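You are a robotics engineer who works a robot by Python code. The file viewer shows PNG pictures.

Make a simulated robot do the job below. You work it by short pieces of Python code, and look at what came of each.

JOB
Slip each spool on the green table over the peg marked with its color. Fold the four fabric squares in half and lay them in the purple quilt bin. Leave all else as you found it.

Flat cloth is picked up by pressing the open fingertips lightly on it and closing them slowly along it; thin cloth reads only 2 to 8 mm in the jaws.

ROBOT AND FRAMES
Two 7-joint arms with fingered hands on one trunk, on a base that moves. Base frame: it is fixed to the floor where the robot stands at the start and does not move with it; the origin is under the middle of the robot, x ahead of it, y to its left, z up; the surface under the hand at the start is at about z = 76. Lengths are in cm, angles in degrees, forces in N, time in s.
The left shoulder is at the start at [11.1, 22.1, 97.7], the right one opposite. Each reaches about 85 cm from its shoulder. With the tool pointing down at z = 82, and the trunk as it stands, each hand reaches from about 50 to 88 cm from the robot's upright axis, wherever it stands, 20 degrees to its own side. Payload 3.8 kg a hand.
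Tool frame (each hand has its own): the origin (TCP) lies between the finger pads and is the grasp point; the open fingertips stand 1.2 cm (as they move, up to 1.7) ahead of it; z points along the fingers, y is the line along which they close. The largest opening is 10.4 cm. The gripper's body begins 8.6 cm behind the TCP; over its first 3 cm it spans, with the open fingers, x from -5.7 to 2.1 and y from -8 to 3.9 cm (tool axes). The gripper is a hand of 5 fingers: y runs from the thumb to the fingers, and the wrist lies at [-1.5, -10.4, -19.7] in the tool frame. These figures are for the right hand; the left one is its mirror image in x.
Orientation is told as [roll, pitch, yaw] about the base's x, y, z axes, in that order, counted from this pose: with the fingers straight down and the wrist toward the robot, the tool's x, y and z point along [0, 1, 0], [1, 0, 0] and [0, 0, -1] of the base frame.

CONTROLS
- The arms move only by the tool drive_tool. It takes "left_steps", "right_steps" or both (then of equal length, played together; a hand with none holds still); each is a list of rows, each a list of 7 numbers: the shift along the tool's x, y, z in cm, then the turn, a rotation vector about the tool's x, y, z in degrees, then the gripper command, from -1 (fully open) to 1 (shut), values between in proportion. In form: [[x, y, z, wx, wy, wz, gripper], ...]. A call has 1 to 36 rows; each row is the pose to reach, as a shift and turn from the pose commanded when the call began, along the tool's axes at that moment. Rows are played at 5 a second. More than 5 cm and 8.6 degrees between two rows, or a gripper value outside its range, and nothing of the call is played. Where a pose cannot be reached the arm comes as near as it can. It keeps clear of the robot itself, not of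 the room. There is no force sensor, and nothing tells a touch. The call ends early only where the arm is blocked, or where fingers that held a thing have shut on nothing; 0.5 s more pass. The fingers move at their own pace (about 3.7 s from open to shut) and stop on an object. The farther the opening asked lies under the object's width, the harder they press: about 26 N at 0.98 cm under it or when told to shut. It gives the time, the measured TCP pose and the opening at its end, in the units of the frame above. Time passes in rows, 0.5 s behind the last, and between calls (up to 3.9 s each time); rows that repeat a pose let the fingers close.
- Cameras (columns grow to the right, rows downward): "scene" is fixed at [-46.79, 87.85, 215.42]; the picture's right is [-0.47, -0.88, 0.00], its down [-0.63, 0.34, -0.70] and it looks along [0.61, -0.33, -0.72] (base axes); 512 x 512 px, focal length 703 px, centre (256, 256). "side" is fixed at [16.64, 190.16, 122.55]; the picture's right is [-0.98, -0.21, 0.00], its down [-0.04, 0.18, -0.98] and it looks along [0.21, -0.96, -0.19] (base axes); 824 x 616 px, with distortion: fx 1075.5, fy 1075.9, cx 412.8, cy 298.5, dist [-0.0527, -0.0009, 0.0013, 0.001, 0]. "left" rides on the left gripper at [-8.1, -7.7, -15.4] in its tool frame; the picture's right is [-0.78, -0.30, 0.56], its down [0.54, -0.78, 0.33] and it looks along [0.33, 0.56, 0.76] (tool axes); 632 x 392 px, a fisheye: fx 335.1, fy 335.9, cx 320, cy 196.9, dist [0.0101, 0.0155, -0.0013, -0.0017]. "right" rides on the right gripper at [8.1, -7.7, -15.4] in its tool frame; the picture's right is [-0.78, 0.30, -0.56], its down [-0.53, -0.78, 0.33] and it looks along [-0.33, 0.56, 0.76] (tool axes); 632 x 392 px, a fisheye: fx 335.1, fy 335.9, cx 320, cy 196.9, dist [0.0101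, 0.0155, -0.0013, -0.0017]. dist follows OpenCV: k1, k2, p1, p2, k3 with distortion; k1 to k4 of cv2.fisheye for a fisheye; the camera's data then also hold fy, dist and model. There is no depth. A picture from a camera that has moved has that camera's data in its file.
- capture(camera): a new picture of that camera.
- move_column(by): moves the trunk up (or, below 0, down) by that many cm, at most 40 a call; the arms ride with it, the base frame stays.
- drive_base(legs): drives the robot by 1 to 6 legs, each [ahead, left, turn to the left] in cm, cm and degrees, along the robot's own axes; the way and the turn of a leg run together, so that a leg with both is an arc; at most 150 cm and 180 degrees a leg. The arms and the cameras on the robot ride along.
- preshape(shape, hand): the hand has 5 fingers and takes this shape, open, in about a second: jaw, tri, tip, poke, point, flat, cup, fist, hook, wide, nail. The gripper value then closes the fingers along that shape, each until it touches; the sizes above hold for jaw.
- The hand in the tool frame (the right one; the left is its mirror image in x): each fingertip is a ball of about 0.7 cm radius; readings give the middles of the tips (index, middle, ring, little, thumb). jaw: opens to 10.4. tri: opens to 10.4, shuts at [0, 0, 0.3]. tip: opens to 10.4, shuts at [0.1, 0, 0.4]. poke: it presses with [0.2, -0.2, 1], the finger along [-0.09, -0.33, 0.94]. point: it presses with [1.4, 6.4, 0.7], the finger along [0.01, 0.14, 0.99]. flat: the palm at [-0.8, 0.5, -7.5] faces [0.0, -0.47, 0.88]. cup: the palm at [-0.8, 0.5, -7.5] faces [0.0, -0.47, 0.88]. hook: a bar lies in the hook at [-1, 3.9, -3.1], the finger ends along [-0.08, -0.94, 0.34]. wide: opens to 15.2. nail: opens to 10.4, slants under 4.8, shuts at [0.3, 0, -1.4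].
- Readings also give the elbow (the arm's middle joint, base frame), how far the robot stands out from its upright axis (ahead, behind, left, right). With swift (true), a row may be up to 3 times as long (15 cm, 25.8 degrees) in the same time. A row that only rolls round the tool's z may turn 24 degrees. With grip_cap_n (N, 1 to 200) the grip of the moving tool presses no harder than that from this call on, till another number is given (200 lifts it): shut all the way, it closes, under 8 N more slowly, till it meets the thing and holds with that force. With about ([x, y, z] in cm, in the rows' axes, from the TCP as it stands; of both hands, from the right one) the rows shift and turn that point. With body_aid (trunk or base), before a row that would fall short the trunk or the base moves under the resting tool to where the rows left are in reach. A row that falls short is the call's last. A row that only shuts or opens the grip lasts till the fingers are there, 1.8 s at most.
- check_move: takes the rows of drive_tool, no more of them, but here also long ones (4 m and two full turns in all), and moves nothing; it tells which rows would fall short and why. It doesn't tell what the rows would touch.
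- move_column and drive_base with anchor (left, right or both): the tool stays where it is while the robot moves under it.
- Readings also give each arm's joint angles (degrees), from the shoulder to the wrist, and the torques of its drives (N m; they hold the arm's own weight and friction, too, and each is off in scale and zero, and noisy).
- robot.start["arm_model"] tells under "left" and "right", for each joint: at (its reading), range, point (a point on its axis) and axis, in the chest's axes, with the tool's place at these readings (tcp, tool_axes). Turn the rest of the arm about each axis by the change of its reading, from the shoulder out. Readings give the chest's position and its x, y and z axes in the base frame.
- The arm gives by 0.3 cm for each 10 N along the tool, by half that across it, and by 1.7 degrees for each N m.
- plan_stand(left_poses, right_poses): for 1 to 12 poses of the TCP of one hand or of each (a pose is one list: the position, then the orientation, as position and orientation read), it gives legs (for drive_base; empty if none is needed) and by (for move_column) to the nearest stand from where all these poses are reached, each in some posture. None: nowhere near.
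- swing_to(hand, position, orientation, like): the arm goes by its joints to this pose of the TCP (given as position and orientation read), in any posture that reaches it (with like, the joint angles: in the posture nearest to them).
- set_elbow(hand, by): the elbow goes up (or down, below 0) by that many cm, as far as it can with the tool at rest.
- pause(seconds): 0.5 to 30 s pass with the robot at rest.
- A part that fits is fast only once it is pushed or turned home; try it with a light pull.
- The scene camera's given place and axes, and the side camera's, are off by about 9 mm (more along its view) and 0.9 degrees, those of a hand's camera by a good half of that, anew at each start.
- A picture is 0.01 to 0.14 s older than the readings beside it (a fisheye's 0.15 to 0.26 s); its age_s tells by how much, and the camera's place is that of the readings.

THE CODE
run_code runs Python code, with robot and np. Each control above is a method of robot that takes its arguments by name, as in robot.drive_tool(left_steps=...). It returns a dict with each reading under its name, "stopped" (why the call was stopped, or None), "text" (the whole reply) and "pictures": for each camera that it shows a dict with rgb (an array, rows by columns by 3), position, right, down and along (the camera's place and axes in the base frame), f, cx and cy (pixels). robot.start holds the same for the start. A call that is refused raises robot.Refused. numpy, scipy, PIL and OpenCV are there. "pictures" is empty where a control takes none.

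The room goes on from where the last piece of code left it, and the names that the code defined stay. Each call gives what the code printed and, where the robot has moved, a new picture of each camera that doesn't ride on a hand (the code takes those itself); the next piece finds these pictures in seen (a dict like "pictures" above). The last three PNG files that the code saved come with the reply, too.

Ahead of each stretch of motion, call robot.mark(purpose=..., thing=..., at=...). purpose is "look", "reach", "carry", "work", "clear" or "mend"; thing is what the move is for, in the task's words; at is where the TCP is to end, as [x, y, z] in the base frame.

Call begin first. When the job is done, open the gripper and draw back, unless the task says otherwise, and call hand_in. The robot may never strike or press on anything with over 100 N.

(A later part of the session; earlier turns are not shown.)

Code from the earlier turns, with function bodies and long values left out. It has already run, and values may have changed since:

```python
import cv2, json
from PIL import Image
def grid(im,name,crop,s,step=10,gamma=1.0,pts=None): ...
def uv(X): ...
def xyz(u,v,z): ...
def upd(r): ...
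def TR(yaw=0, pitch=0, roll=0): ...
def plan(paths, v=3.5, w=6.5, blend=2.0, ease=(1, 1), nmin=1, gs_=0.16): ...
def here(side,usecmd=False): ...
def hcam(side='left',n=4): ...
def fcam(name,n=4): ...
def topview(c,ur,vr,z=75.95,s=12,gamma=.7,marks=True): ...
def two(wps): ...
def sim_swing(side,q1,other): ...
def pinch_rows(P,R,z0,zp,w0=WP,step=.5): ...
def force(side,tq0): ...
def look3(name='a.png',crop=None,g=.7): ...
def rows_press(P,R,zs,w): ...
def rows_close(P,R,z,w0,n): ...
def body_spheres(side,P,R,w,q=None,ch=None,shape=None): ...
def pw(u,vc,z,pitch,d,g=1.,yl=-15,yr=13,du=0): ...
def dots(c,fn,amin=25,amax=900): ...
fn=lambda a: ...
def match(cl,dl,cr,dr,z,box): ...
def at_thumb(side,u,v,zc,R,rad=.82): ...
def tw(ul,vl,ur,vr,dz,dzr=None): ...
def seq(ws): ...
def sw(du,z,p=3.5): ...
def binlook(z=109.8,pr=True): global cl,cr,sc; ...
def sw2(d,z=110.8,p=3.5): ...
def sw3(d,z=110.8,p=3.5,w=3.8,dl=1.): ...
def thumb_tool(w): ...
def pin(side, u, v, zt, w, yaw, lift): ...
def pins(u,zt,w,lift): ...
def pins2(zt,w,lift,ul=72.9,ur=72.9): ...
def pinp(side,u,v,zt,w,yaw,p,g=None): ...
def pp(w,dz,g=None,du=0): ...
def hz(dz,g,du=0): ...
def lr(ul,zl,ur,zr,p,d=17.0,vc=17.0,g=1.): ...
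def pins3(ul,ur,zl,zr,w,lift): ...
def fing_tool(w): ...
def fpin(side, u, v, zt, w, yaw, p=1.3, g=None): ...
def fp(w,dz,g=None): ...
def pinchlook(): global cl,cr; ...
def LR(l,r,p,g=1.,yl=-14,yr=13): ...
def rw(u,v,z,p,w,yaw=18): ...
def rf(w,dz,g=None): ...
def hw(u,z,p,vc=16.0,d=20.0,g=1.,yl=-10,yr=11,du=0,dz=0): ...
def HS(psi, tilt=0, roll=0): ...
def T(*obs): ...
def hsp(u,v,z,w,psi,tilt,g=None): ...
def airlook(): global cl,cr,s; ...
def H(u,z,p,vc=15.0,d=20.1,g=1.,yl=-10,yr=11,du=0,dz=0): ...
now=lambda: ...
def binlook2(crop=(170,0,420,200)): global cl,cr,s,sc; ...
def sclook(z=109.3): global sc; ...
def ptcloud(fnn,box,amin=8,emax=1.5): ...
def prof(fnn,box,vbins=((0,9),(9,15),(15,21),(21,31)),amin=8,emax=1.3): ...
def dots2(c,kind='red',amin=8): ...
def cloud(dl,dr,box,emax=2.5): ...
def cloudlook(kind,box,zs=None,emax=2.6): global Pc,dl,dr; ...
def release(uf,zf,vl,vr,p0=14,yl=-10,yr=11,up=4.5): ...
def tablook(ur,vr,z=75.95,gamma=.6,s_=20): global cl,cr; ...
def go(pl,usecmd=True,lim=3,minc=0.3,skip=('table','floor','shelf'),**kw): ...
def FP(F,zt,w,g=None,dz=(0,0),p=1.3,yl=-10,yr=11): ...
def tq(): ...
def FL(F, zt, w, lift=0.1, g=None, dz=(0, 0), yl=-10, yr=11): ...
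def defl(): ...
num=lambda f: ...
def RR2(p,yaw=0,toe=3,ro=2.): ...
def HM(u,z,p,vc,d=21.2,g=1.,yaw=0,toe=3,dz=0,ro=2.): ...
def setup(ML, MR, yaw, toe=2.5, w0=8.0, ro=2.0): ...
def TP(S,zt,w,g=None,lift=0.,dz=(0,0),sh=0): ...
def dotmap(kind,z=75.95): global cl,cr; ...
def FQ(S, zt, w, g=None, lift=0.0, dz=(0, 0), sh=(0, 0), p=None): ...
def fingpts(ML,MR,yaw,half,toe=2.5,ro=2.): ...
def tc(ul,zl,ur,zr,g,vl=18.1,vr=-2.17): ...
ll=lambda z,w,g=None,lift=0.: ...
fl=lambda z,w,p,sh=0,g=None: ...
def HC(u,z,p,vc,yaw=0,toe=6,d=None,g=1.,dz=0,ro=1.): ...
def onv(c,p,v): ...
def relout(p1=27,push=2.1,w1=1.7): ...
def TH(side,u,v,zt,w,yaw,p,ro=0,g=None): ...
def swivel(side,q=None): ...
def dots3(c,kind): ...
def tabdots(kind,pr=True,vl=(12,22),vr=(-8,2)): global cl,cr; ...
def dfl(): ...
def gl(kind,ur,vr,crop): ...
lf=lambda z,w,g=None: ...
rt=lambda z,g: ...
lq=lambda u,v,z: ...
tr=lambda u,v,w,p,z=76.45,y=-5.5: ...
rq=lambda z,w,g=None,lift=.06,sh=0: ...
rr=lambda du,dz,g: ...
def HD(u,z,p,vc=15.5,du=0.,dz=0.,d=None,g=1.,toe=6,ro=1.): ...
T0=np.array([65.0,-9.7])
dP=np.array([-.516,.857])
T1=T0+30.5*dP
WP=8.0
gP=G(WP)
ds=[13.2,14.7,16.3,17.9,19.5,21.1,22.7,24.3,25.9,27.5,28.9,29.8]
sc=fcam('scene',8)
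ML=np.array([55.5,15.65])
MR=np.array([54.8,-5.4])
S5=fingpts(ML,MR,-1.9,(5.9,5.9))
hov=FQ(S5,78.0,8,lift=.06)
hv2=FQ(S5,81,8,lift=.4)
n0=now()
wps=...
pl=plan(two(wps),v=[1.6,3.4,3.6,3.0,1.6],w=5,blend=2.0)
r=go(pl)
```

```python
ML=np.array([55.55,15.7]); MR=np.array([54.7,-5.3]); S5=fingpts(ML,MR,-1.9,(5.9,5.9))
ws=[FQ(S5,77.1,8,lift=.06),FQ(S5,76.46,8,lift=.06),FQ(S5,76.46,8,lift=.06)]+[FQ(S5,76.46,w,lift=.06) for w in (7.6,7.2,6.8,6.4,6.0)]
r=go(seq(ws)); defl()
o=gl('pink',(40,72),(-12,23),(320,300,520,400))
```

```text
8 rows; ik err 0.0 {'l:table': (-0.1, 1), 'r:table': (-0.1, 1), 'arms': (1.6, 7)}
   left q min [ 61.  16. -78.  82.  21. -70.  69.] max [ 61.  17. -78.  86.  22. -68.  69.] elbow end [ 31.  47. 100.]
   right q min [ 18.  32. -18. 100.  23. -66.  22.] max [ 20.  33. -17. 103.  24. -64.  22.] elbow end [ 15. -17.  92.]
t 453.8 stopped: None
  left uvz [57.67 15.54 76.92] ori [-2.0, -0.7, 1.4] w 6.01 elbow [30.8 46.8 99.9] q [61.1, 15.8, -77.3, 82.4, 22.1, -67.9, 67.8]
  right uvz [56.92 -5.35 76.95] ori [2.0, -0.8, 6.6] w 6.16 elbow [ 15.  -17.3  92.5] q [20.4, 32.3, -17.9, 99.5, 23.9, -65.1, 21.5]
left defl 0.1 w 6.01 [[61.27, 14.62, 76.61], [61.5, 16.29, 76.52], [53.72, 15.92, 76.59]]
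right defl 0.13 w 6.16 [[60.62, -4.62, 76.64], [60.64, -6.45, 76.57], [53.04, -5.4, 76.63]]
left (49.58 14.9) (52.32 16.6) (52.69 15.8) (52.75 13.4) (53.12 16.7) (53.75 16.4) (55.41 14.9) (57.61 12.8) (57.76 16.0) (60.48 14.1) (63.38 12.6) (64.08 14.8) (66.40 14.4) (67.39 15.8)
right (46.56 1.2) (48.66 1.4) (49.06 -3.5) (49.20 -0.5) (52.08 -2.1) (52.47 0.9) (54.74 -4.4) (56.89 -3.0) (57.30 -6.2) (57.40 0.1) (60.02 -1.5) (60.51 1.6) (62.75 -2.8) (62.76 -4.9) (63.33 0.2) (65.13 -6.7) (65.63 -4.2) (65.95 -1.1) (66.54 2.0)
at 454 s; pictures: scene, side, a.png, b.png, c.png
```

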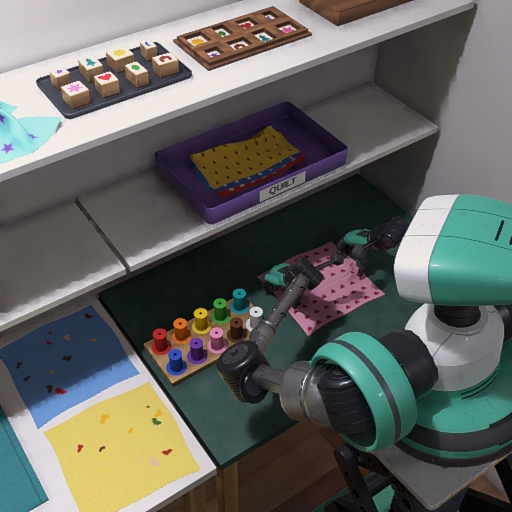

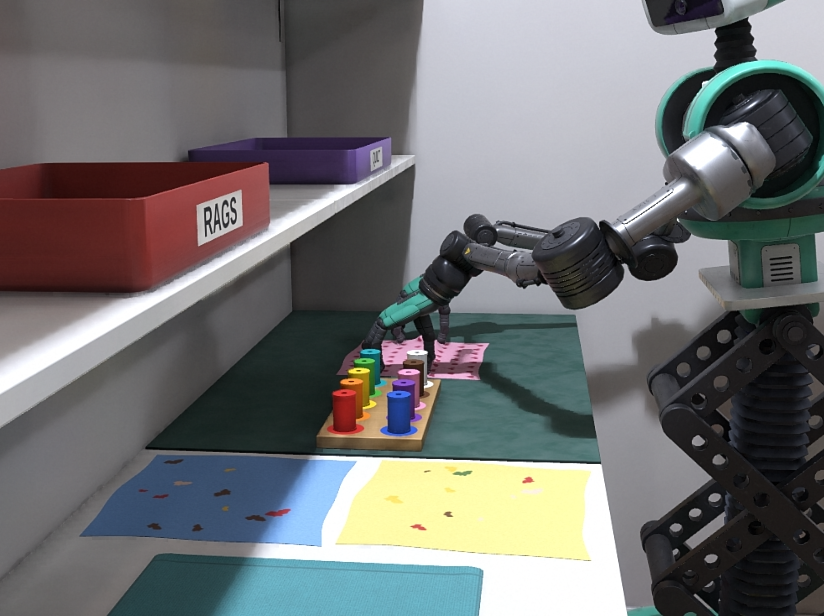

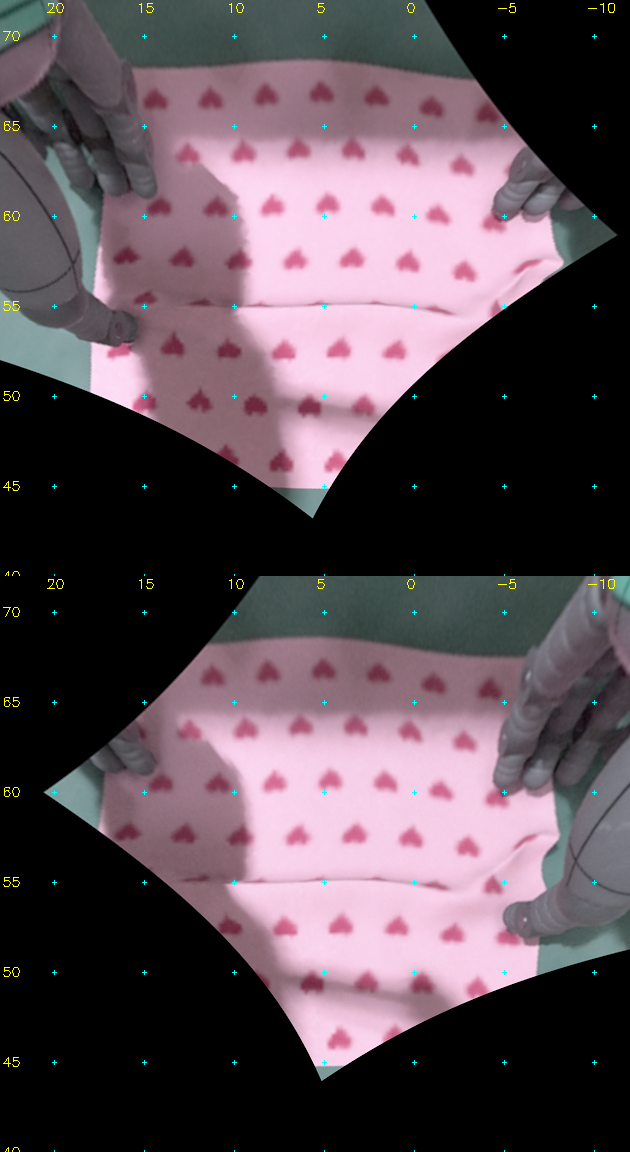

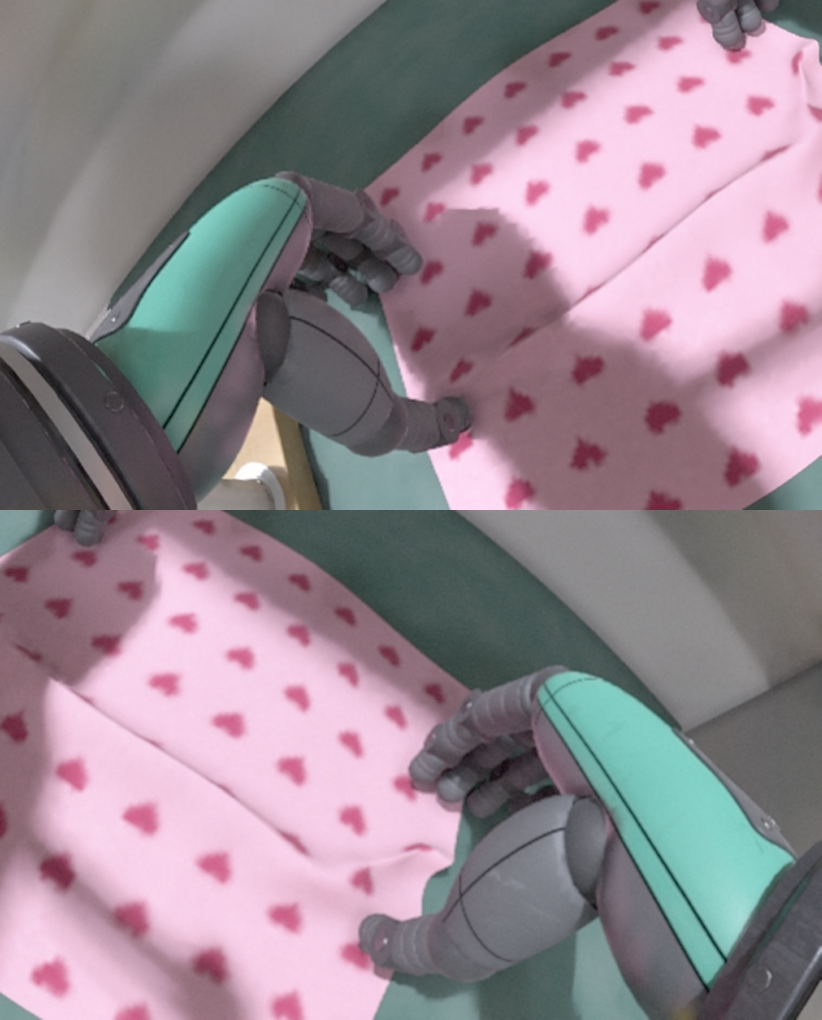

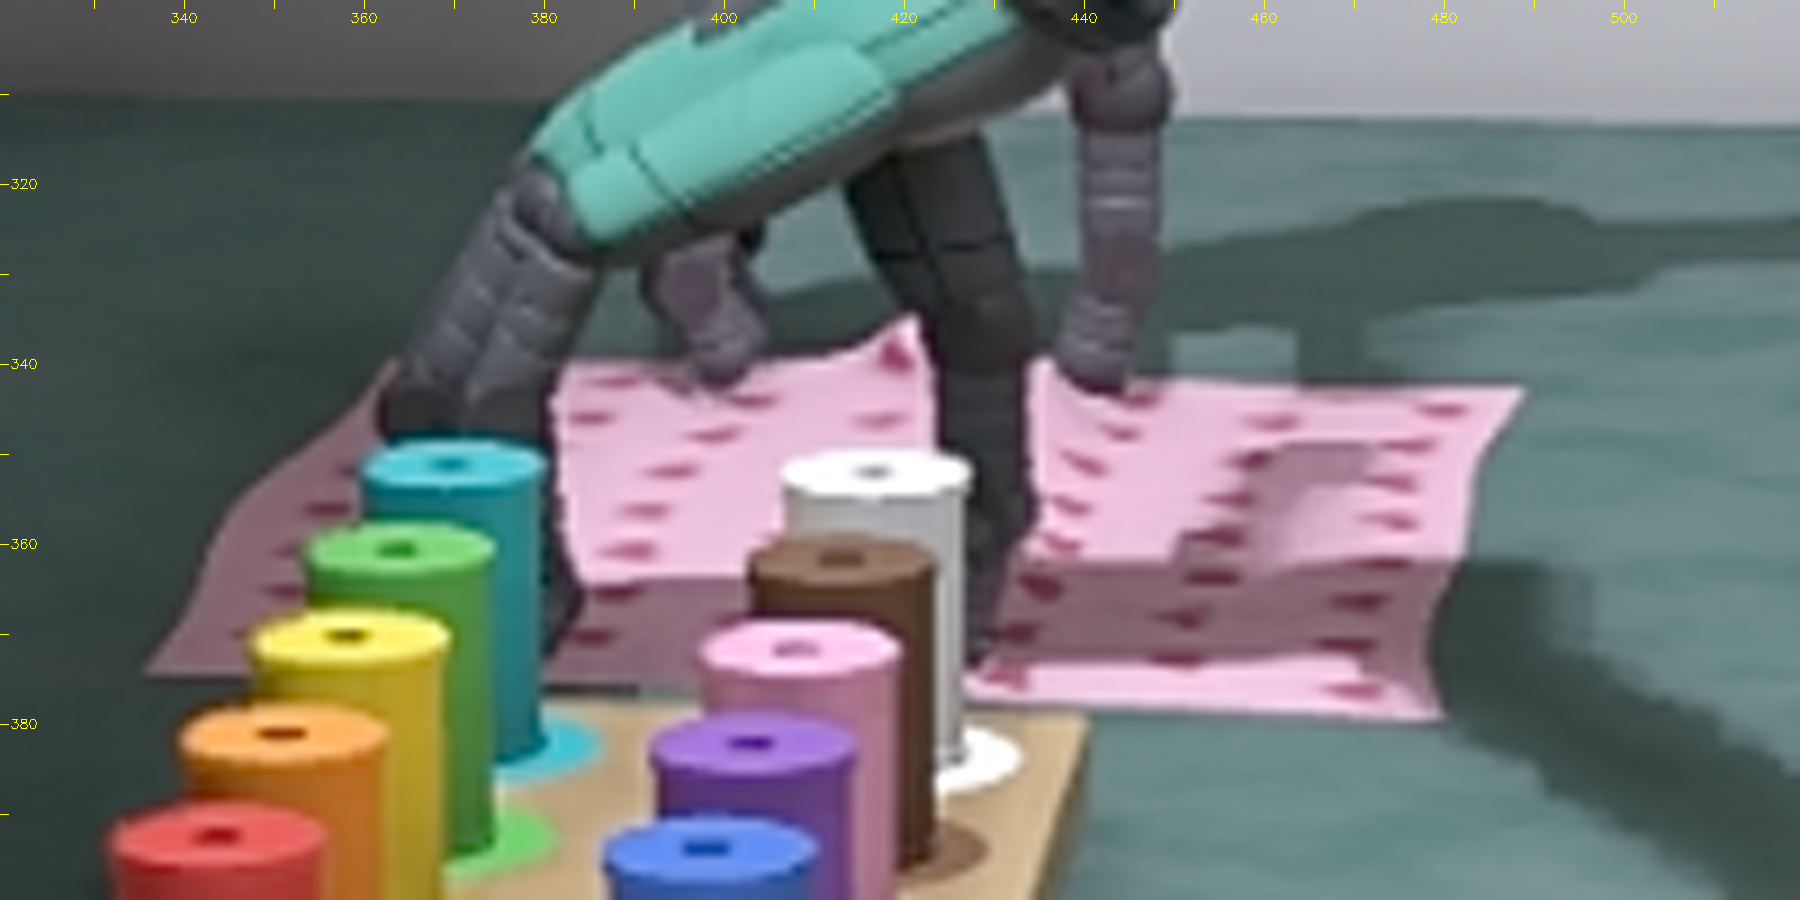

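```python
ws=[]
for w in (5.55,5.1,4.65,4.2,3.75,3.3,2.9):
    d_=6.0-w
    ws.append(FQ(S5,76.47,w,lift=.2,sh=(-.45*d_,-.5*d_)))
r=go(seq(ws)); defl()
o=gl('pink',(40,72),(-12,23),(320,300,520,400))
```

```text
7 rows; ik err 0.0 {'l:table': (-0.1, 0), 'r:table': (-0.1, 0), 'arms': (1.5, 3)}
   left q min [ 60.  16. -78.  83.  18. -67.  69.] max [ 61.  16. -78.  83.  20. -67.  70.] elbow end [ 30.  47. 100.]
   right q min [ 18.  32. -18. 100.  22. -63.  22.] max [ 19.  32. -17. 101.  23. -62.  22.] elbow end [ 14. -17.  92.]
t 455.8 stopped: None
  left uvz [57.78 15.47 76.86] ori [-1.8, -3.5, 1.4] w 2.58 elbow [30.5 47.1 99.6] q [60.4, 16.2, -78.0, 83.5, 18.3, -67.1, 69.8]
  right uvz [56.85 -5.28 77.13] ori [2.1, -3.6, 6.6] w 3.37 elbow [ 14.  -17.5  92.3] q [18.2, 32.6, -17.1, 101.2, 22.5, -62.1, 22.2]
left defl -0.04 w 2.58 [[59.37, 14.64, 76.67], [59.98, 16.44, 76.68], [56.54, 15.46, 76.69]]
right defl 0.23 w 3.37 [[58.94, -4.6, 76.93], [59.1, -6.34, 76.79], [53.95, -5.28, 76.66]]
left (48.88 13.4) (51.81 14.9) (54.43 16.9) (54.61 13.7) (54.82 16.5) (55.35 16.1) (55.35 15.4) (56.59 13.8) (57.52 12.7) (57.92 15.7) (60.41 14.0) (63.46 12.2) (65.97 15.8) (66.39 14.0)
right (48.48 -1.9) (48.55 1.1) (51.40 -3.6) (51.69 -0.5) (54.51 -2.2) (54.86 1.0) (54.90 -0.5) (57.03 -2.9) (57.34 0.2) (59.63 -4.3) (60.04 -1.5) (60.57 1.6) (62.81 -2.9) (63.45 0.2) (64.80 -6.1) (65.73 -4.3) (66.05 -1.2) (66.71 1.8)
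at 457 s; pictures: scene, side, a.png, b.png, c.png
```

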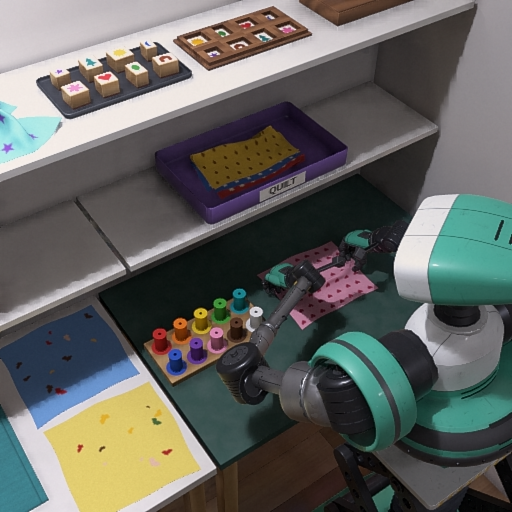

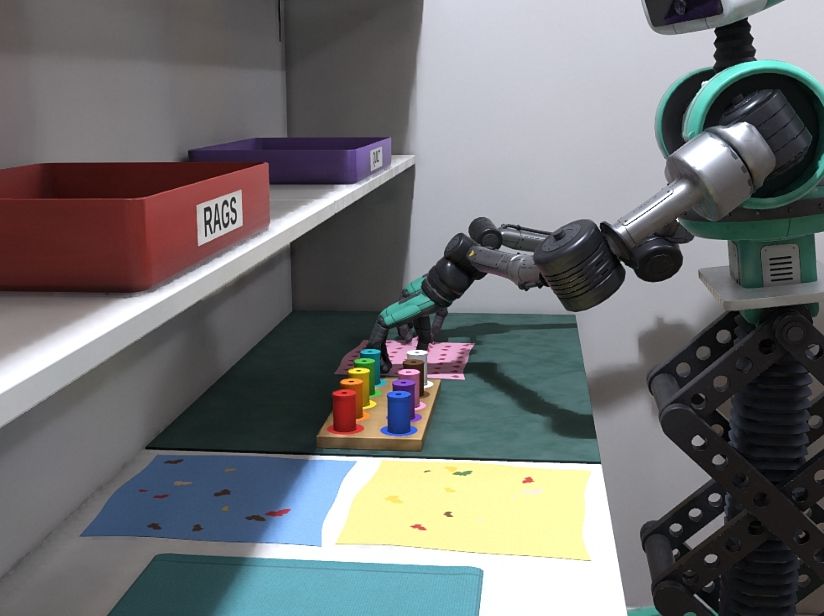

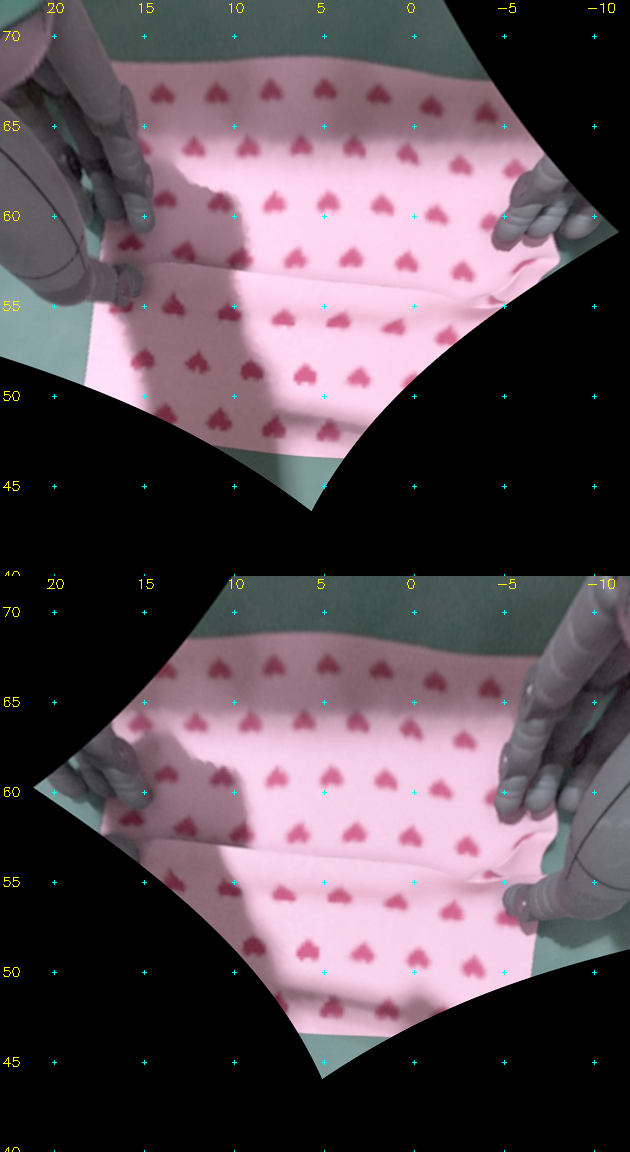

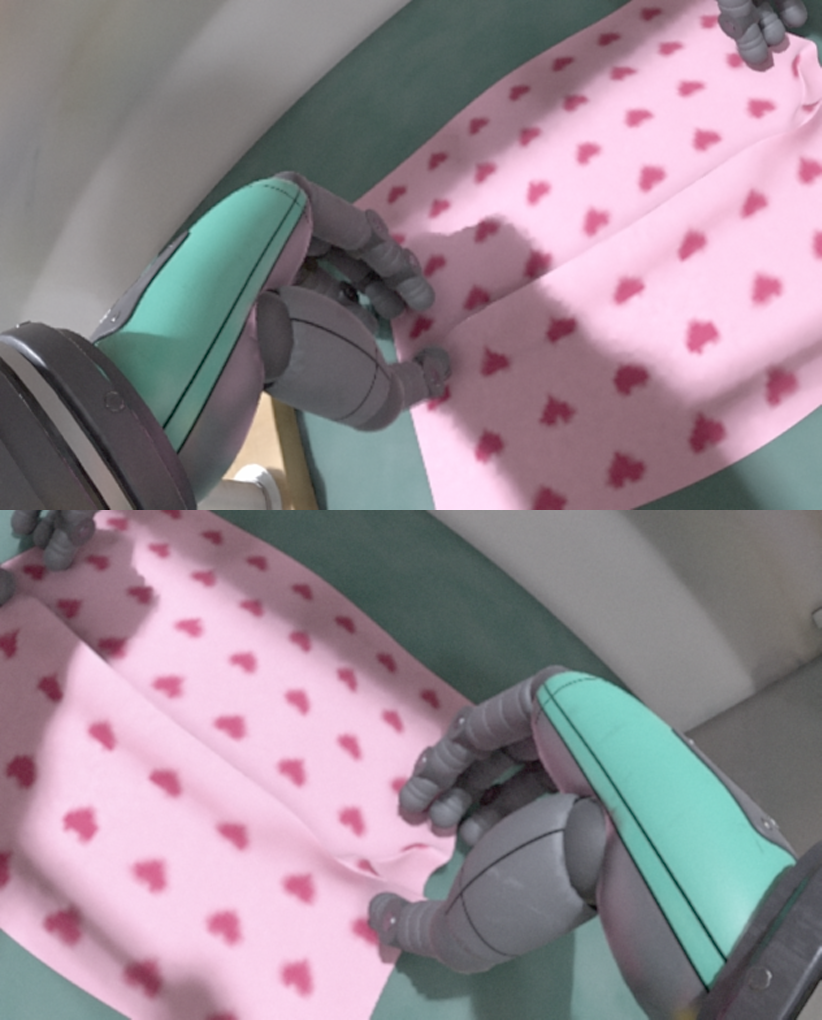

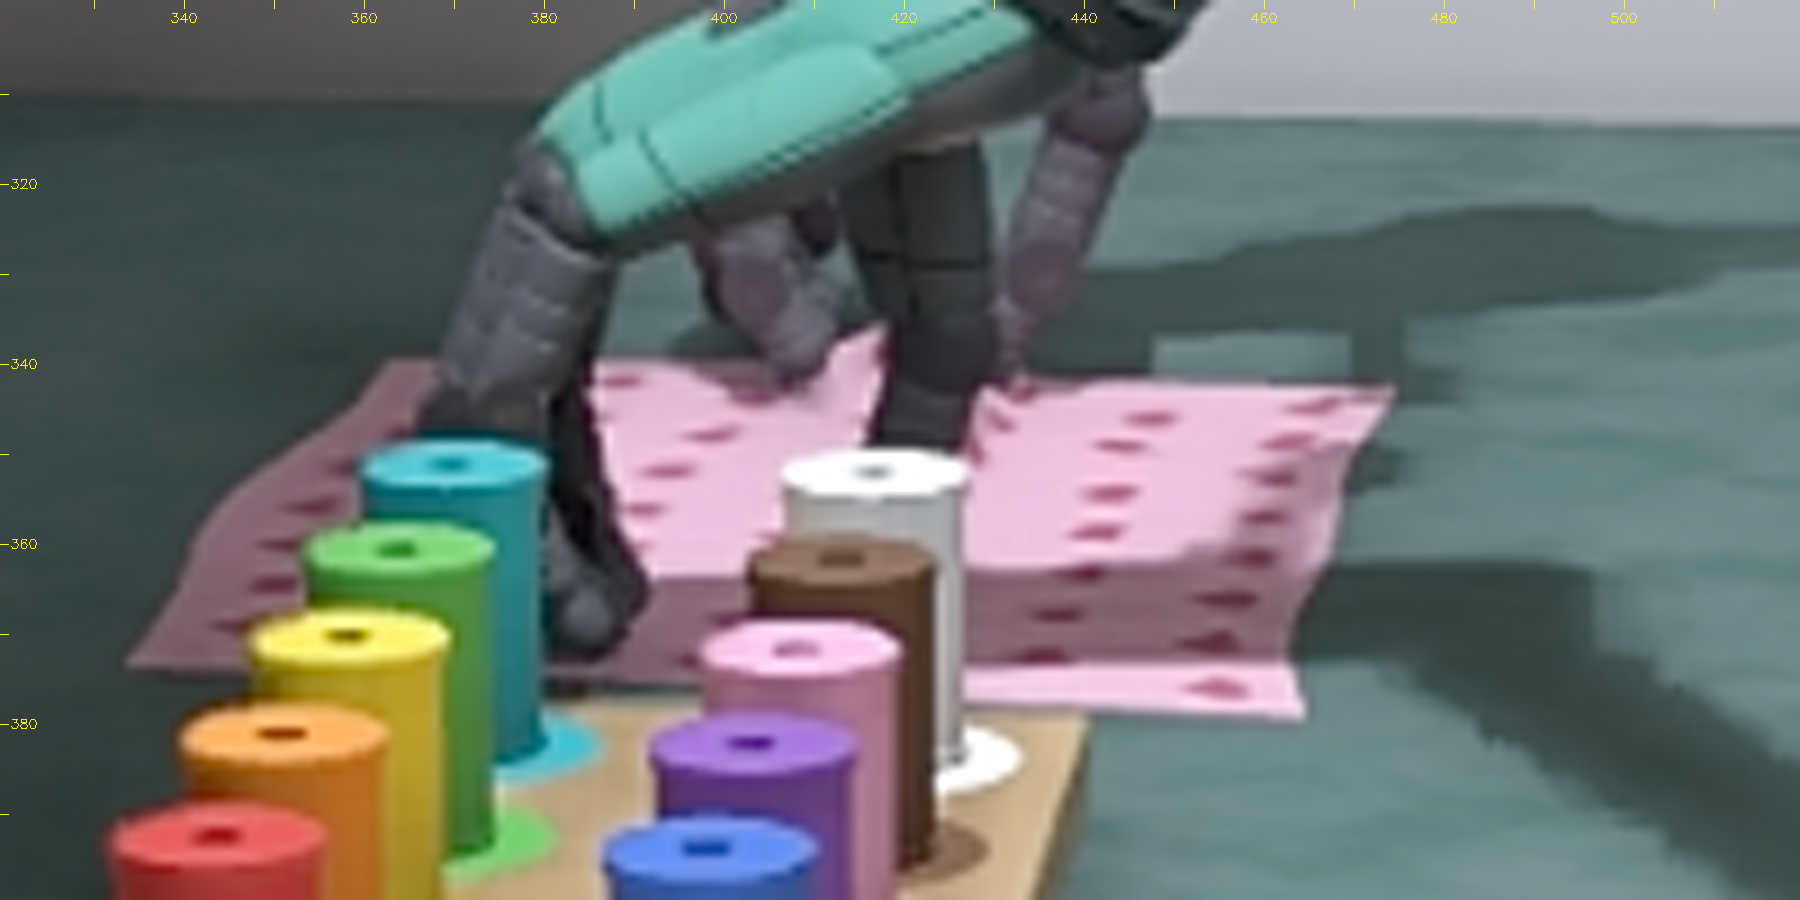

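```python
cl=hcam('left',10); cr=hcam('right',10)
def ce(im,crop,s):
    a=grid(im,None,crop,s,gamma=1.,step=0).astype(np.float32); l=cv2.GaussianBlur(a,(0,0),25)
    return np.clip(128+(l-128)*.6+(a-l)*2.4,0,255).astype(np.uint8)
top=np.hstack([ce(cl['rgb'],(280,190,420,320),5),ce(cr['rgb'],(240,195,380,325),5)])
bot=np.hstack([ce(cr['rgb'],(0,20,100,110),7),ce(cl['rgb'],(532,20,632,110),7)])
Image.fromarray(np.vstack([top,bot])).save('a.png')
sc=fcam('scene',10); grid(sc['rgb'],'b.png',(250,230,390,340),9,gamma=1.,step=10)
```

```text
at 457 s; pictures: a.png, b.png
```

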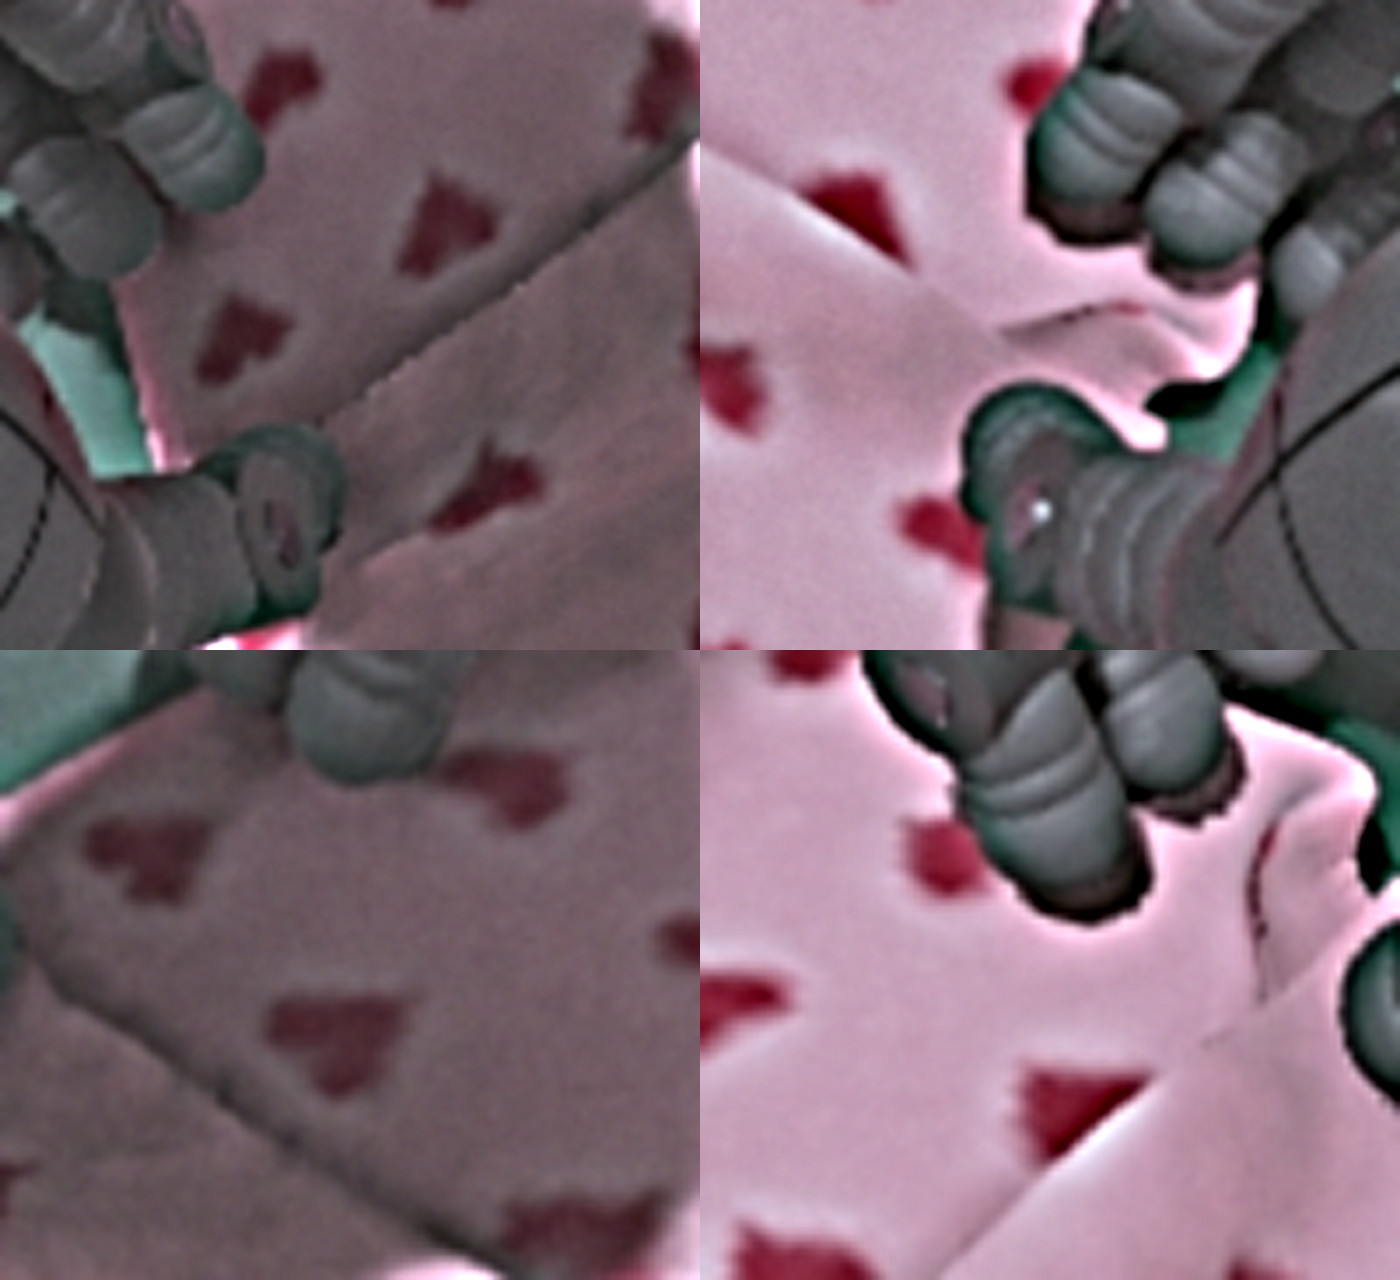

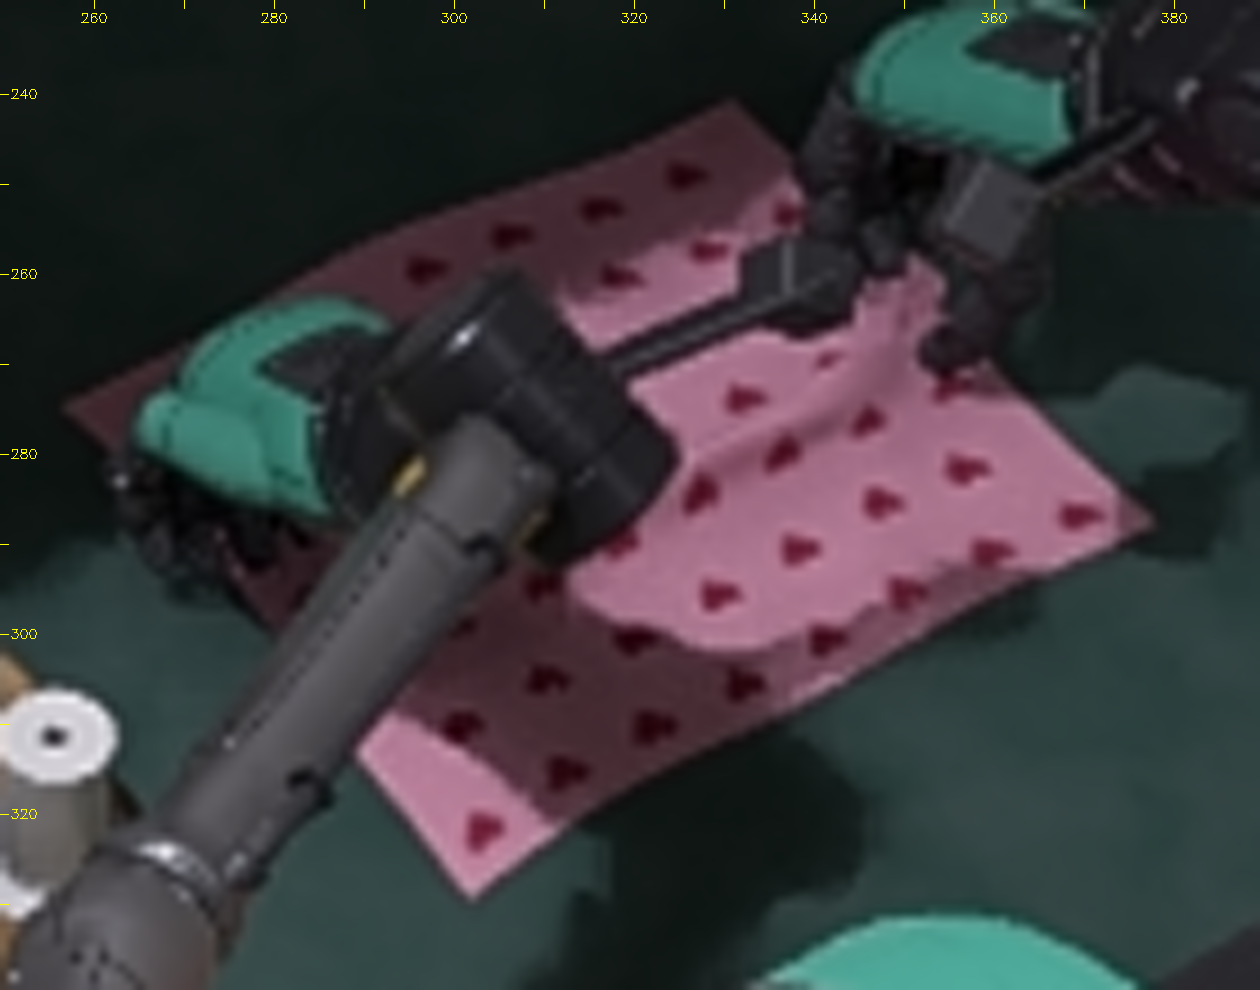

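```python
defl()
o=gl('pink',(44,70),(-10,21),(360,320,480,390))
Image.fromarray(np.vstack([topview(c,(48,64),(-10,21),z=75.95,s=40,gamma=1.1) for c in (cl,cr)])).save('a.png')
print(uv(cl['position']).round(1),uv(cr['position']).round(1))
```

```text
left defl -0.04 w 2.58 [[59.37, 14.64, 76.67], [59.98, 16.44, 76.68], [56.54, 15.46, 76.69]]
right defl 0.23 w 3.37 [[58.94, -4.6, 76.93], [59.1, -6.34, 76.79], [53.95, -5.28, 76.66]]
left (48.88 13.4) (51.81 14.9) (54.43 16.9) (54.61 13.7) (54.80 16.5) (55.35 15.4) (55.37 16.1) (56.59 13.8) (57.52 12.7) (57.91 15.7) (60.43 14.0) (63.46 12.2) (65.94 15.8) (66.39 14.0)
right (48.48 -1.9) (48.55 1.1) (51.40 -3.6) (51.69 -0.5) (54.51 -2.2) (54.86 1.0) (54.90 -0.5) (57.03 -3.0) (57.34 0.2) (59.63 -4.3) (60.04 -1.5) (60.57 1.6) (62.80 -2.8) (63.44 0.2) (65.73 -4.3) (66.06 -1.2) (66.71 1.9)
[48.3  8.6 92.2] [48.6  1.3 91.5]
at 457 s; pictures: b.png, c.png, a.png
```

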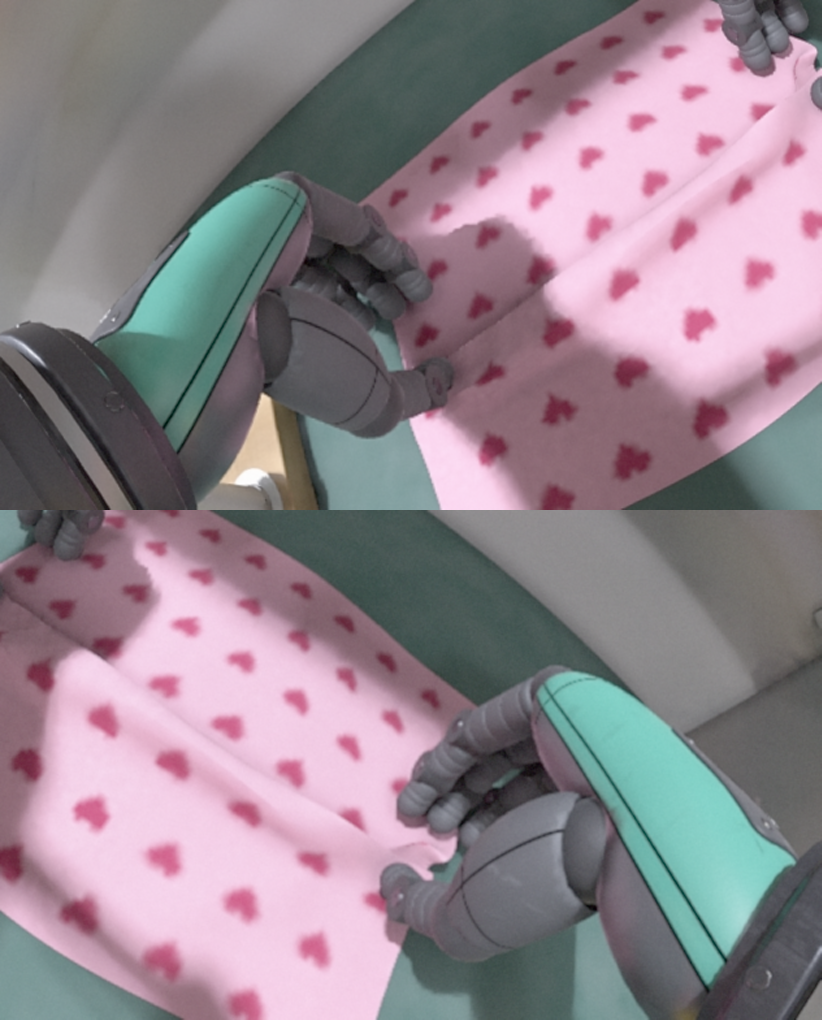

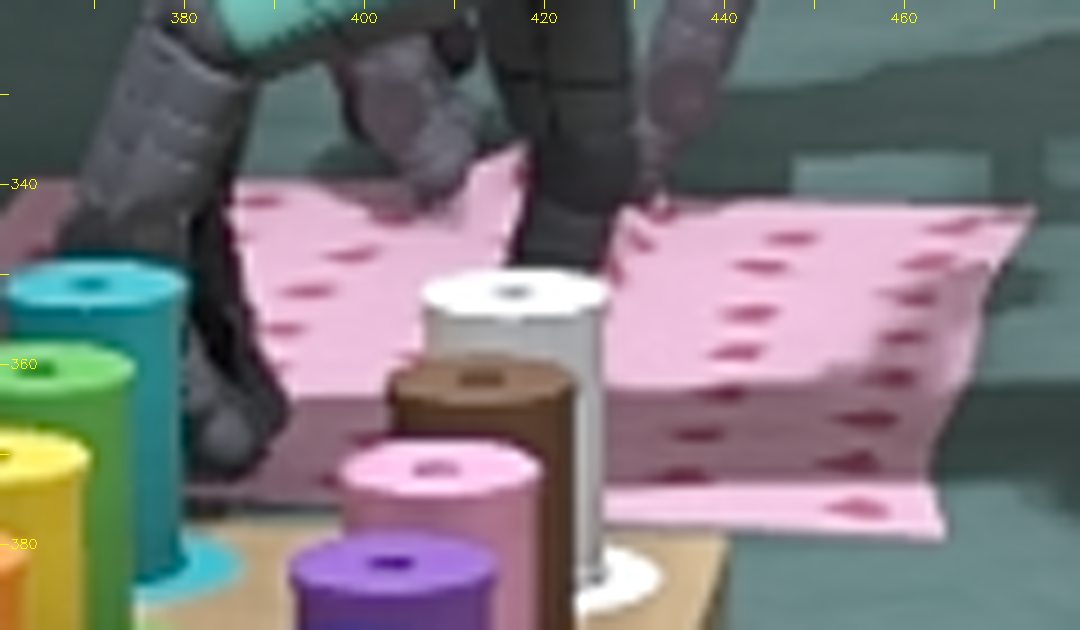

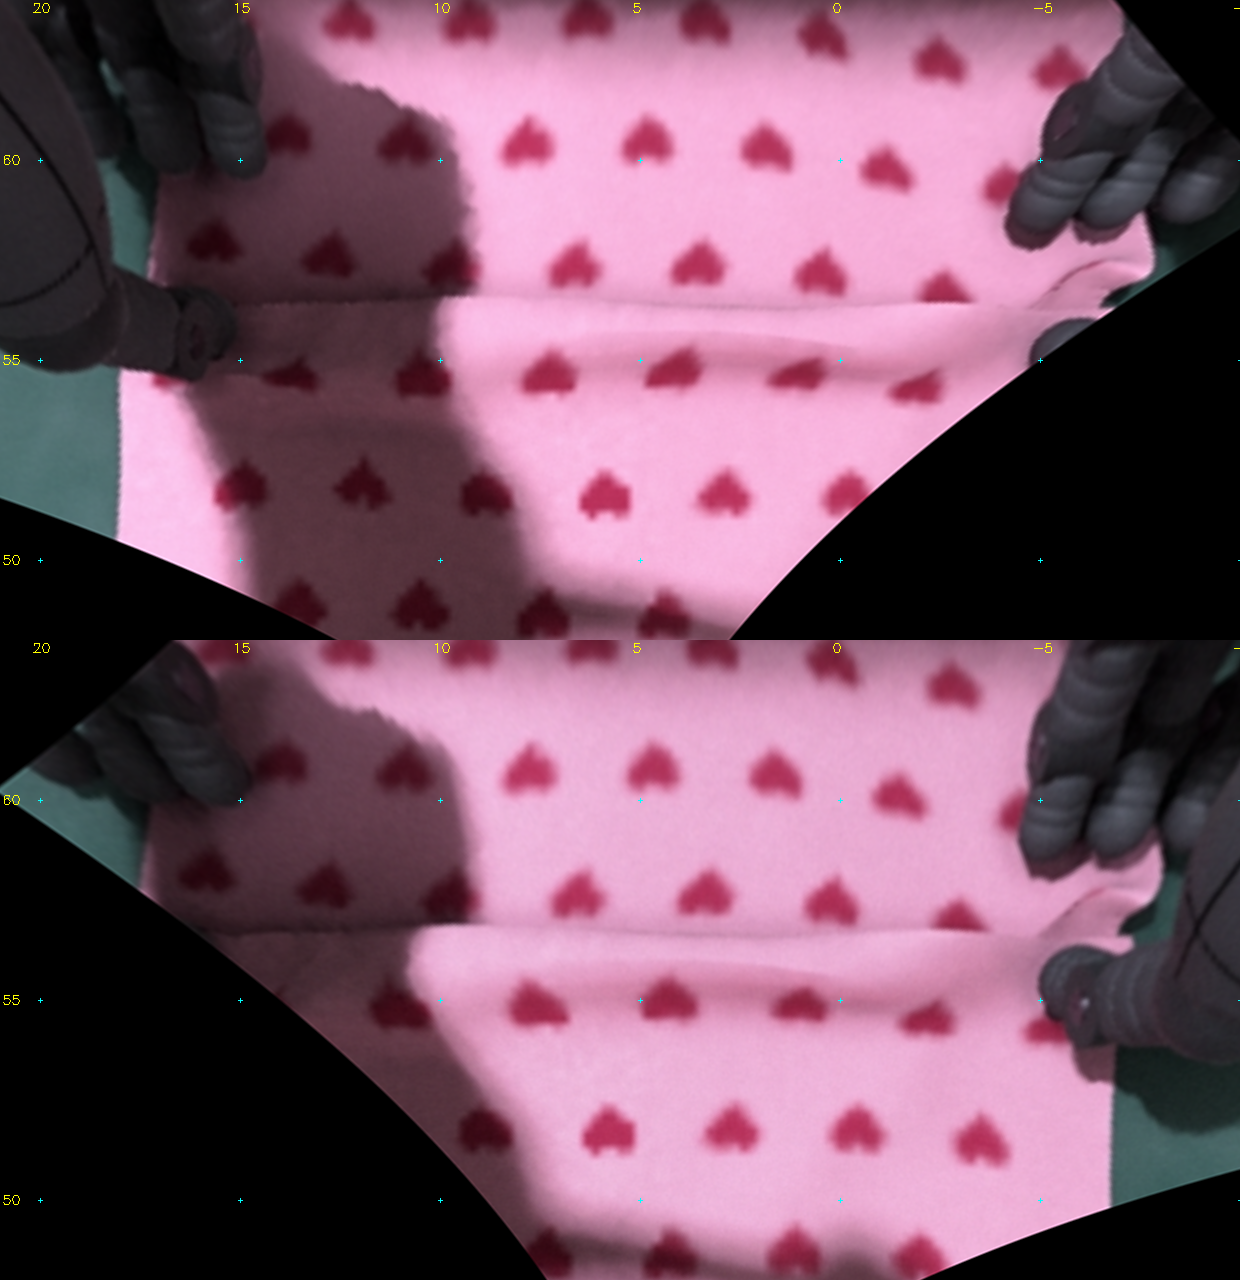

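```python
upd(robot.capture(camera='left')); defl()
def TF(tu,fu,zt,lift,S=S5,g=None,dz=(0,0)):
    # thumbs at u=tu, fingers at u=fu (pairs: left, right), on the pinch lines of S
    o=[]
    for k,s_ in enumerate(('left','right')):
        w=fu[k]-tu[k]-1.5
        o.append(FQ(S,zt,w,g,lift=lift,dz=dz,sh=(fu[0]-S['left'][0][0],fu[1]-S['right'][0][0]))[k])
    return tuple(o)
t0=np.array([55.6,54.75]); f0=np.array([60.0,59.1]); t1=np.array([51.3,50.4]); f1=np.array([61.9,61.0])
ws=[TF(t0+(t1-t0)*k/8,f0+(f1-f0)*k/8,76.44,.25) for k in range(1,9)]
robot.mark(purpose='mend',thing='pink fabric square',at=list(xyz(56.2,5.1,76.9).round(1)))
r=go(seq(ws)); 
o=gl('pink',(40,72),(-12,23),(320,300,520,400)); upd(robot.capture(camera='left')); defl()
```

```text
left defl -0.04 w 2.58 [[59.37, 14.64, 76.67], [59.98, 16.44, 76.68], [56.54, 15.46, 76.69]]
right defl 0.23 w 3.37 [[58.94, -4.6, 76.93], [59.1, -6.34, 76.79], [53.95, -5.28, 76.66]]
8 rows; ik err 0.0 {'l:table': (-0.1, 7), 'r:table': (-0.1, 7), 'arms': (1.5, 0)}
   left q min [ 60.  16. -78.  84.  18. -69.  70.] max [ 60.  17. -78.  86.  20. -67.  70.] elbow end [ 30.  48. 100.]
   right q min [ 17.  32. -17. 101.  22. -64.  22.] max [ 18.  33. -17. 102.  23. -62.  23.] elbow end [ 14. -18.  92.]
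t 458.8 stopped: None
  left uvz [56.56 15.61 76.89] ori [-2.0, -1.9, 1.7] w 9.16 elbow [30.2 47.5 99.4] q [59.8, 17.1, -77.6, 85.9, 19.4, -69.2, 69.9]
  right uvz [55.73 -5.41 76.84] ori [2.2, -1.9, 6.5] w 9.25 elbow [ 13.5 -17.7  92.3] q [17.0, 33.2, -16.7, 102.7, 23.2, -63.8, 22.6]
left (47.13 13.1) (49.68 14.7) (50.44 16.2) (51.96 16.4) (52.75 15.3) (54.00 16.0) (54.28 13.0) (57.10 14.6) (60.04 16.3) (60.28 13.2) (63.49 12.2) (66.29 16.0)
right (46.75 -1.4) (46.90 1.1) (49.27 -3.2) (49.99 -4.7) (52.49 -4.3) (54.86 -5.9) (54.90 -2.7) (55.23 0.4) (57.78 -4.1) (58.01 -1.0) (60.84 -2.1) (61.16 0.9) (63.90 -3.2) (63.97 -0.2) (64.27 -6.8) (65.14 -6.2)
left defl -0.0 w 9.16 [[61.81, 14.69, 76.72], [61.82, 16.29, 76.58], [50.49, 16.03, 76.57]]
right defl -0.05 w 9.25 [[60.99, -4.74, 76.61], [61.1, -6.41, 76.65], [49.58, -5.45, 76.61]]
at 459 s; pictures: scene, side, a.png, b.png, c.png
```

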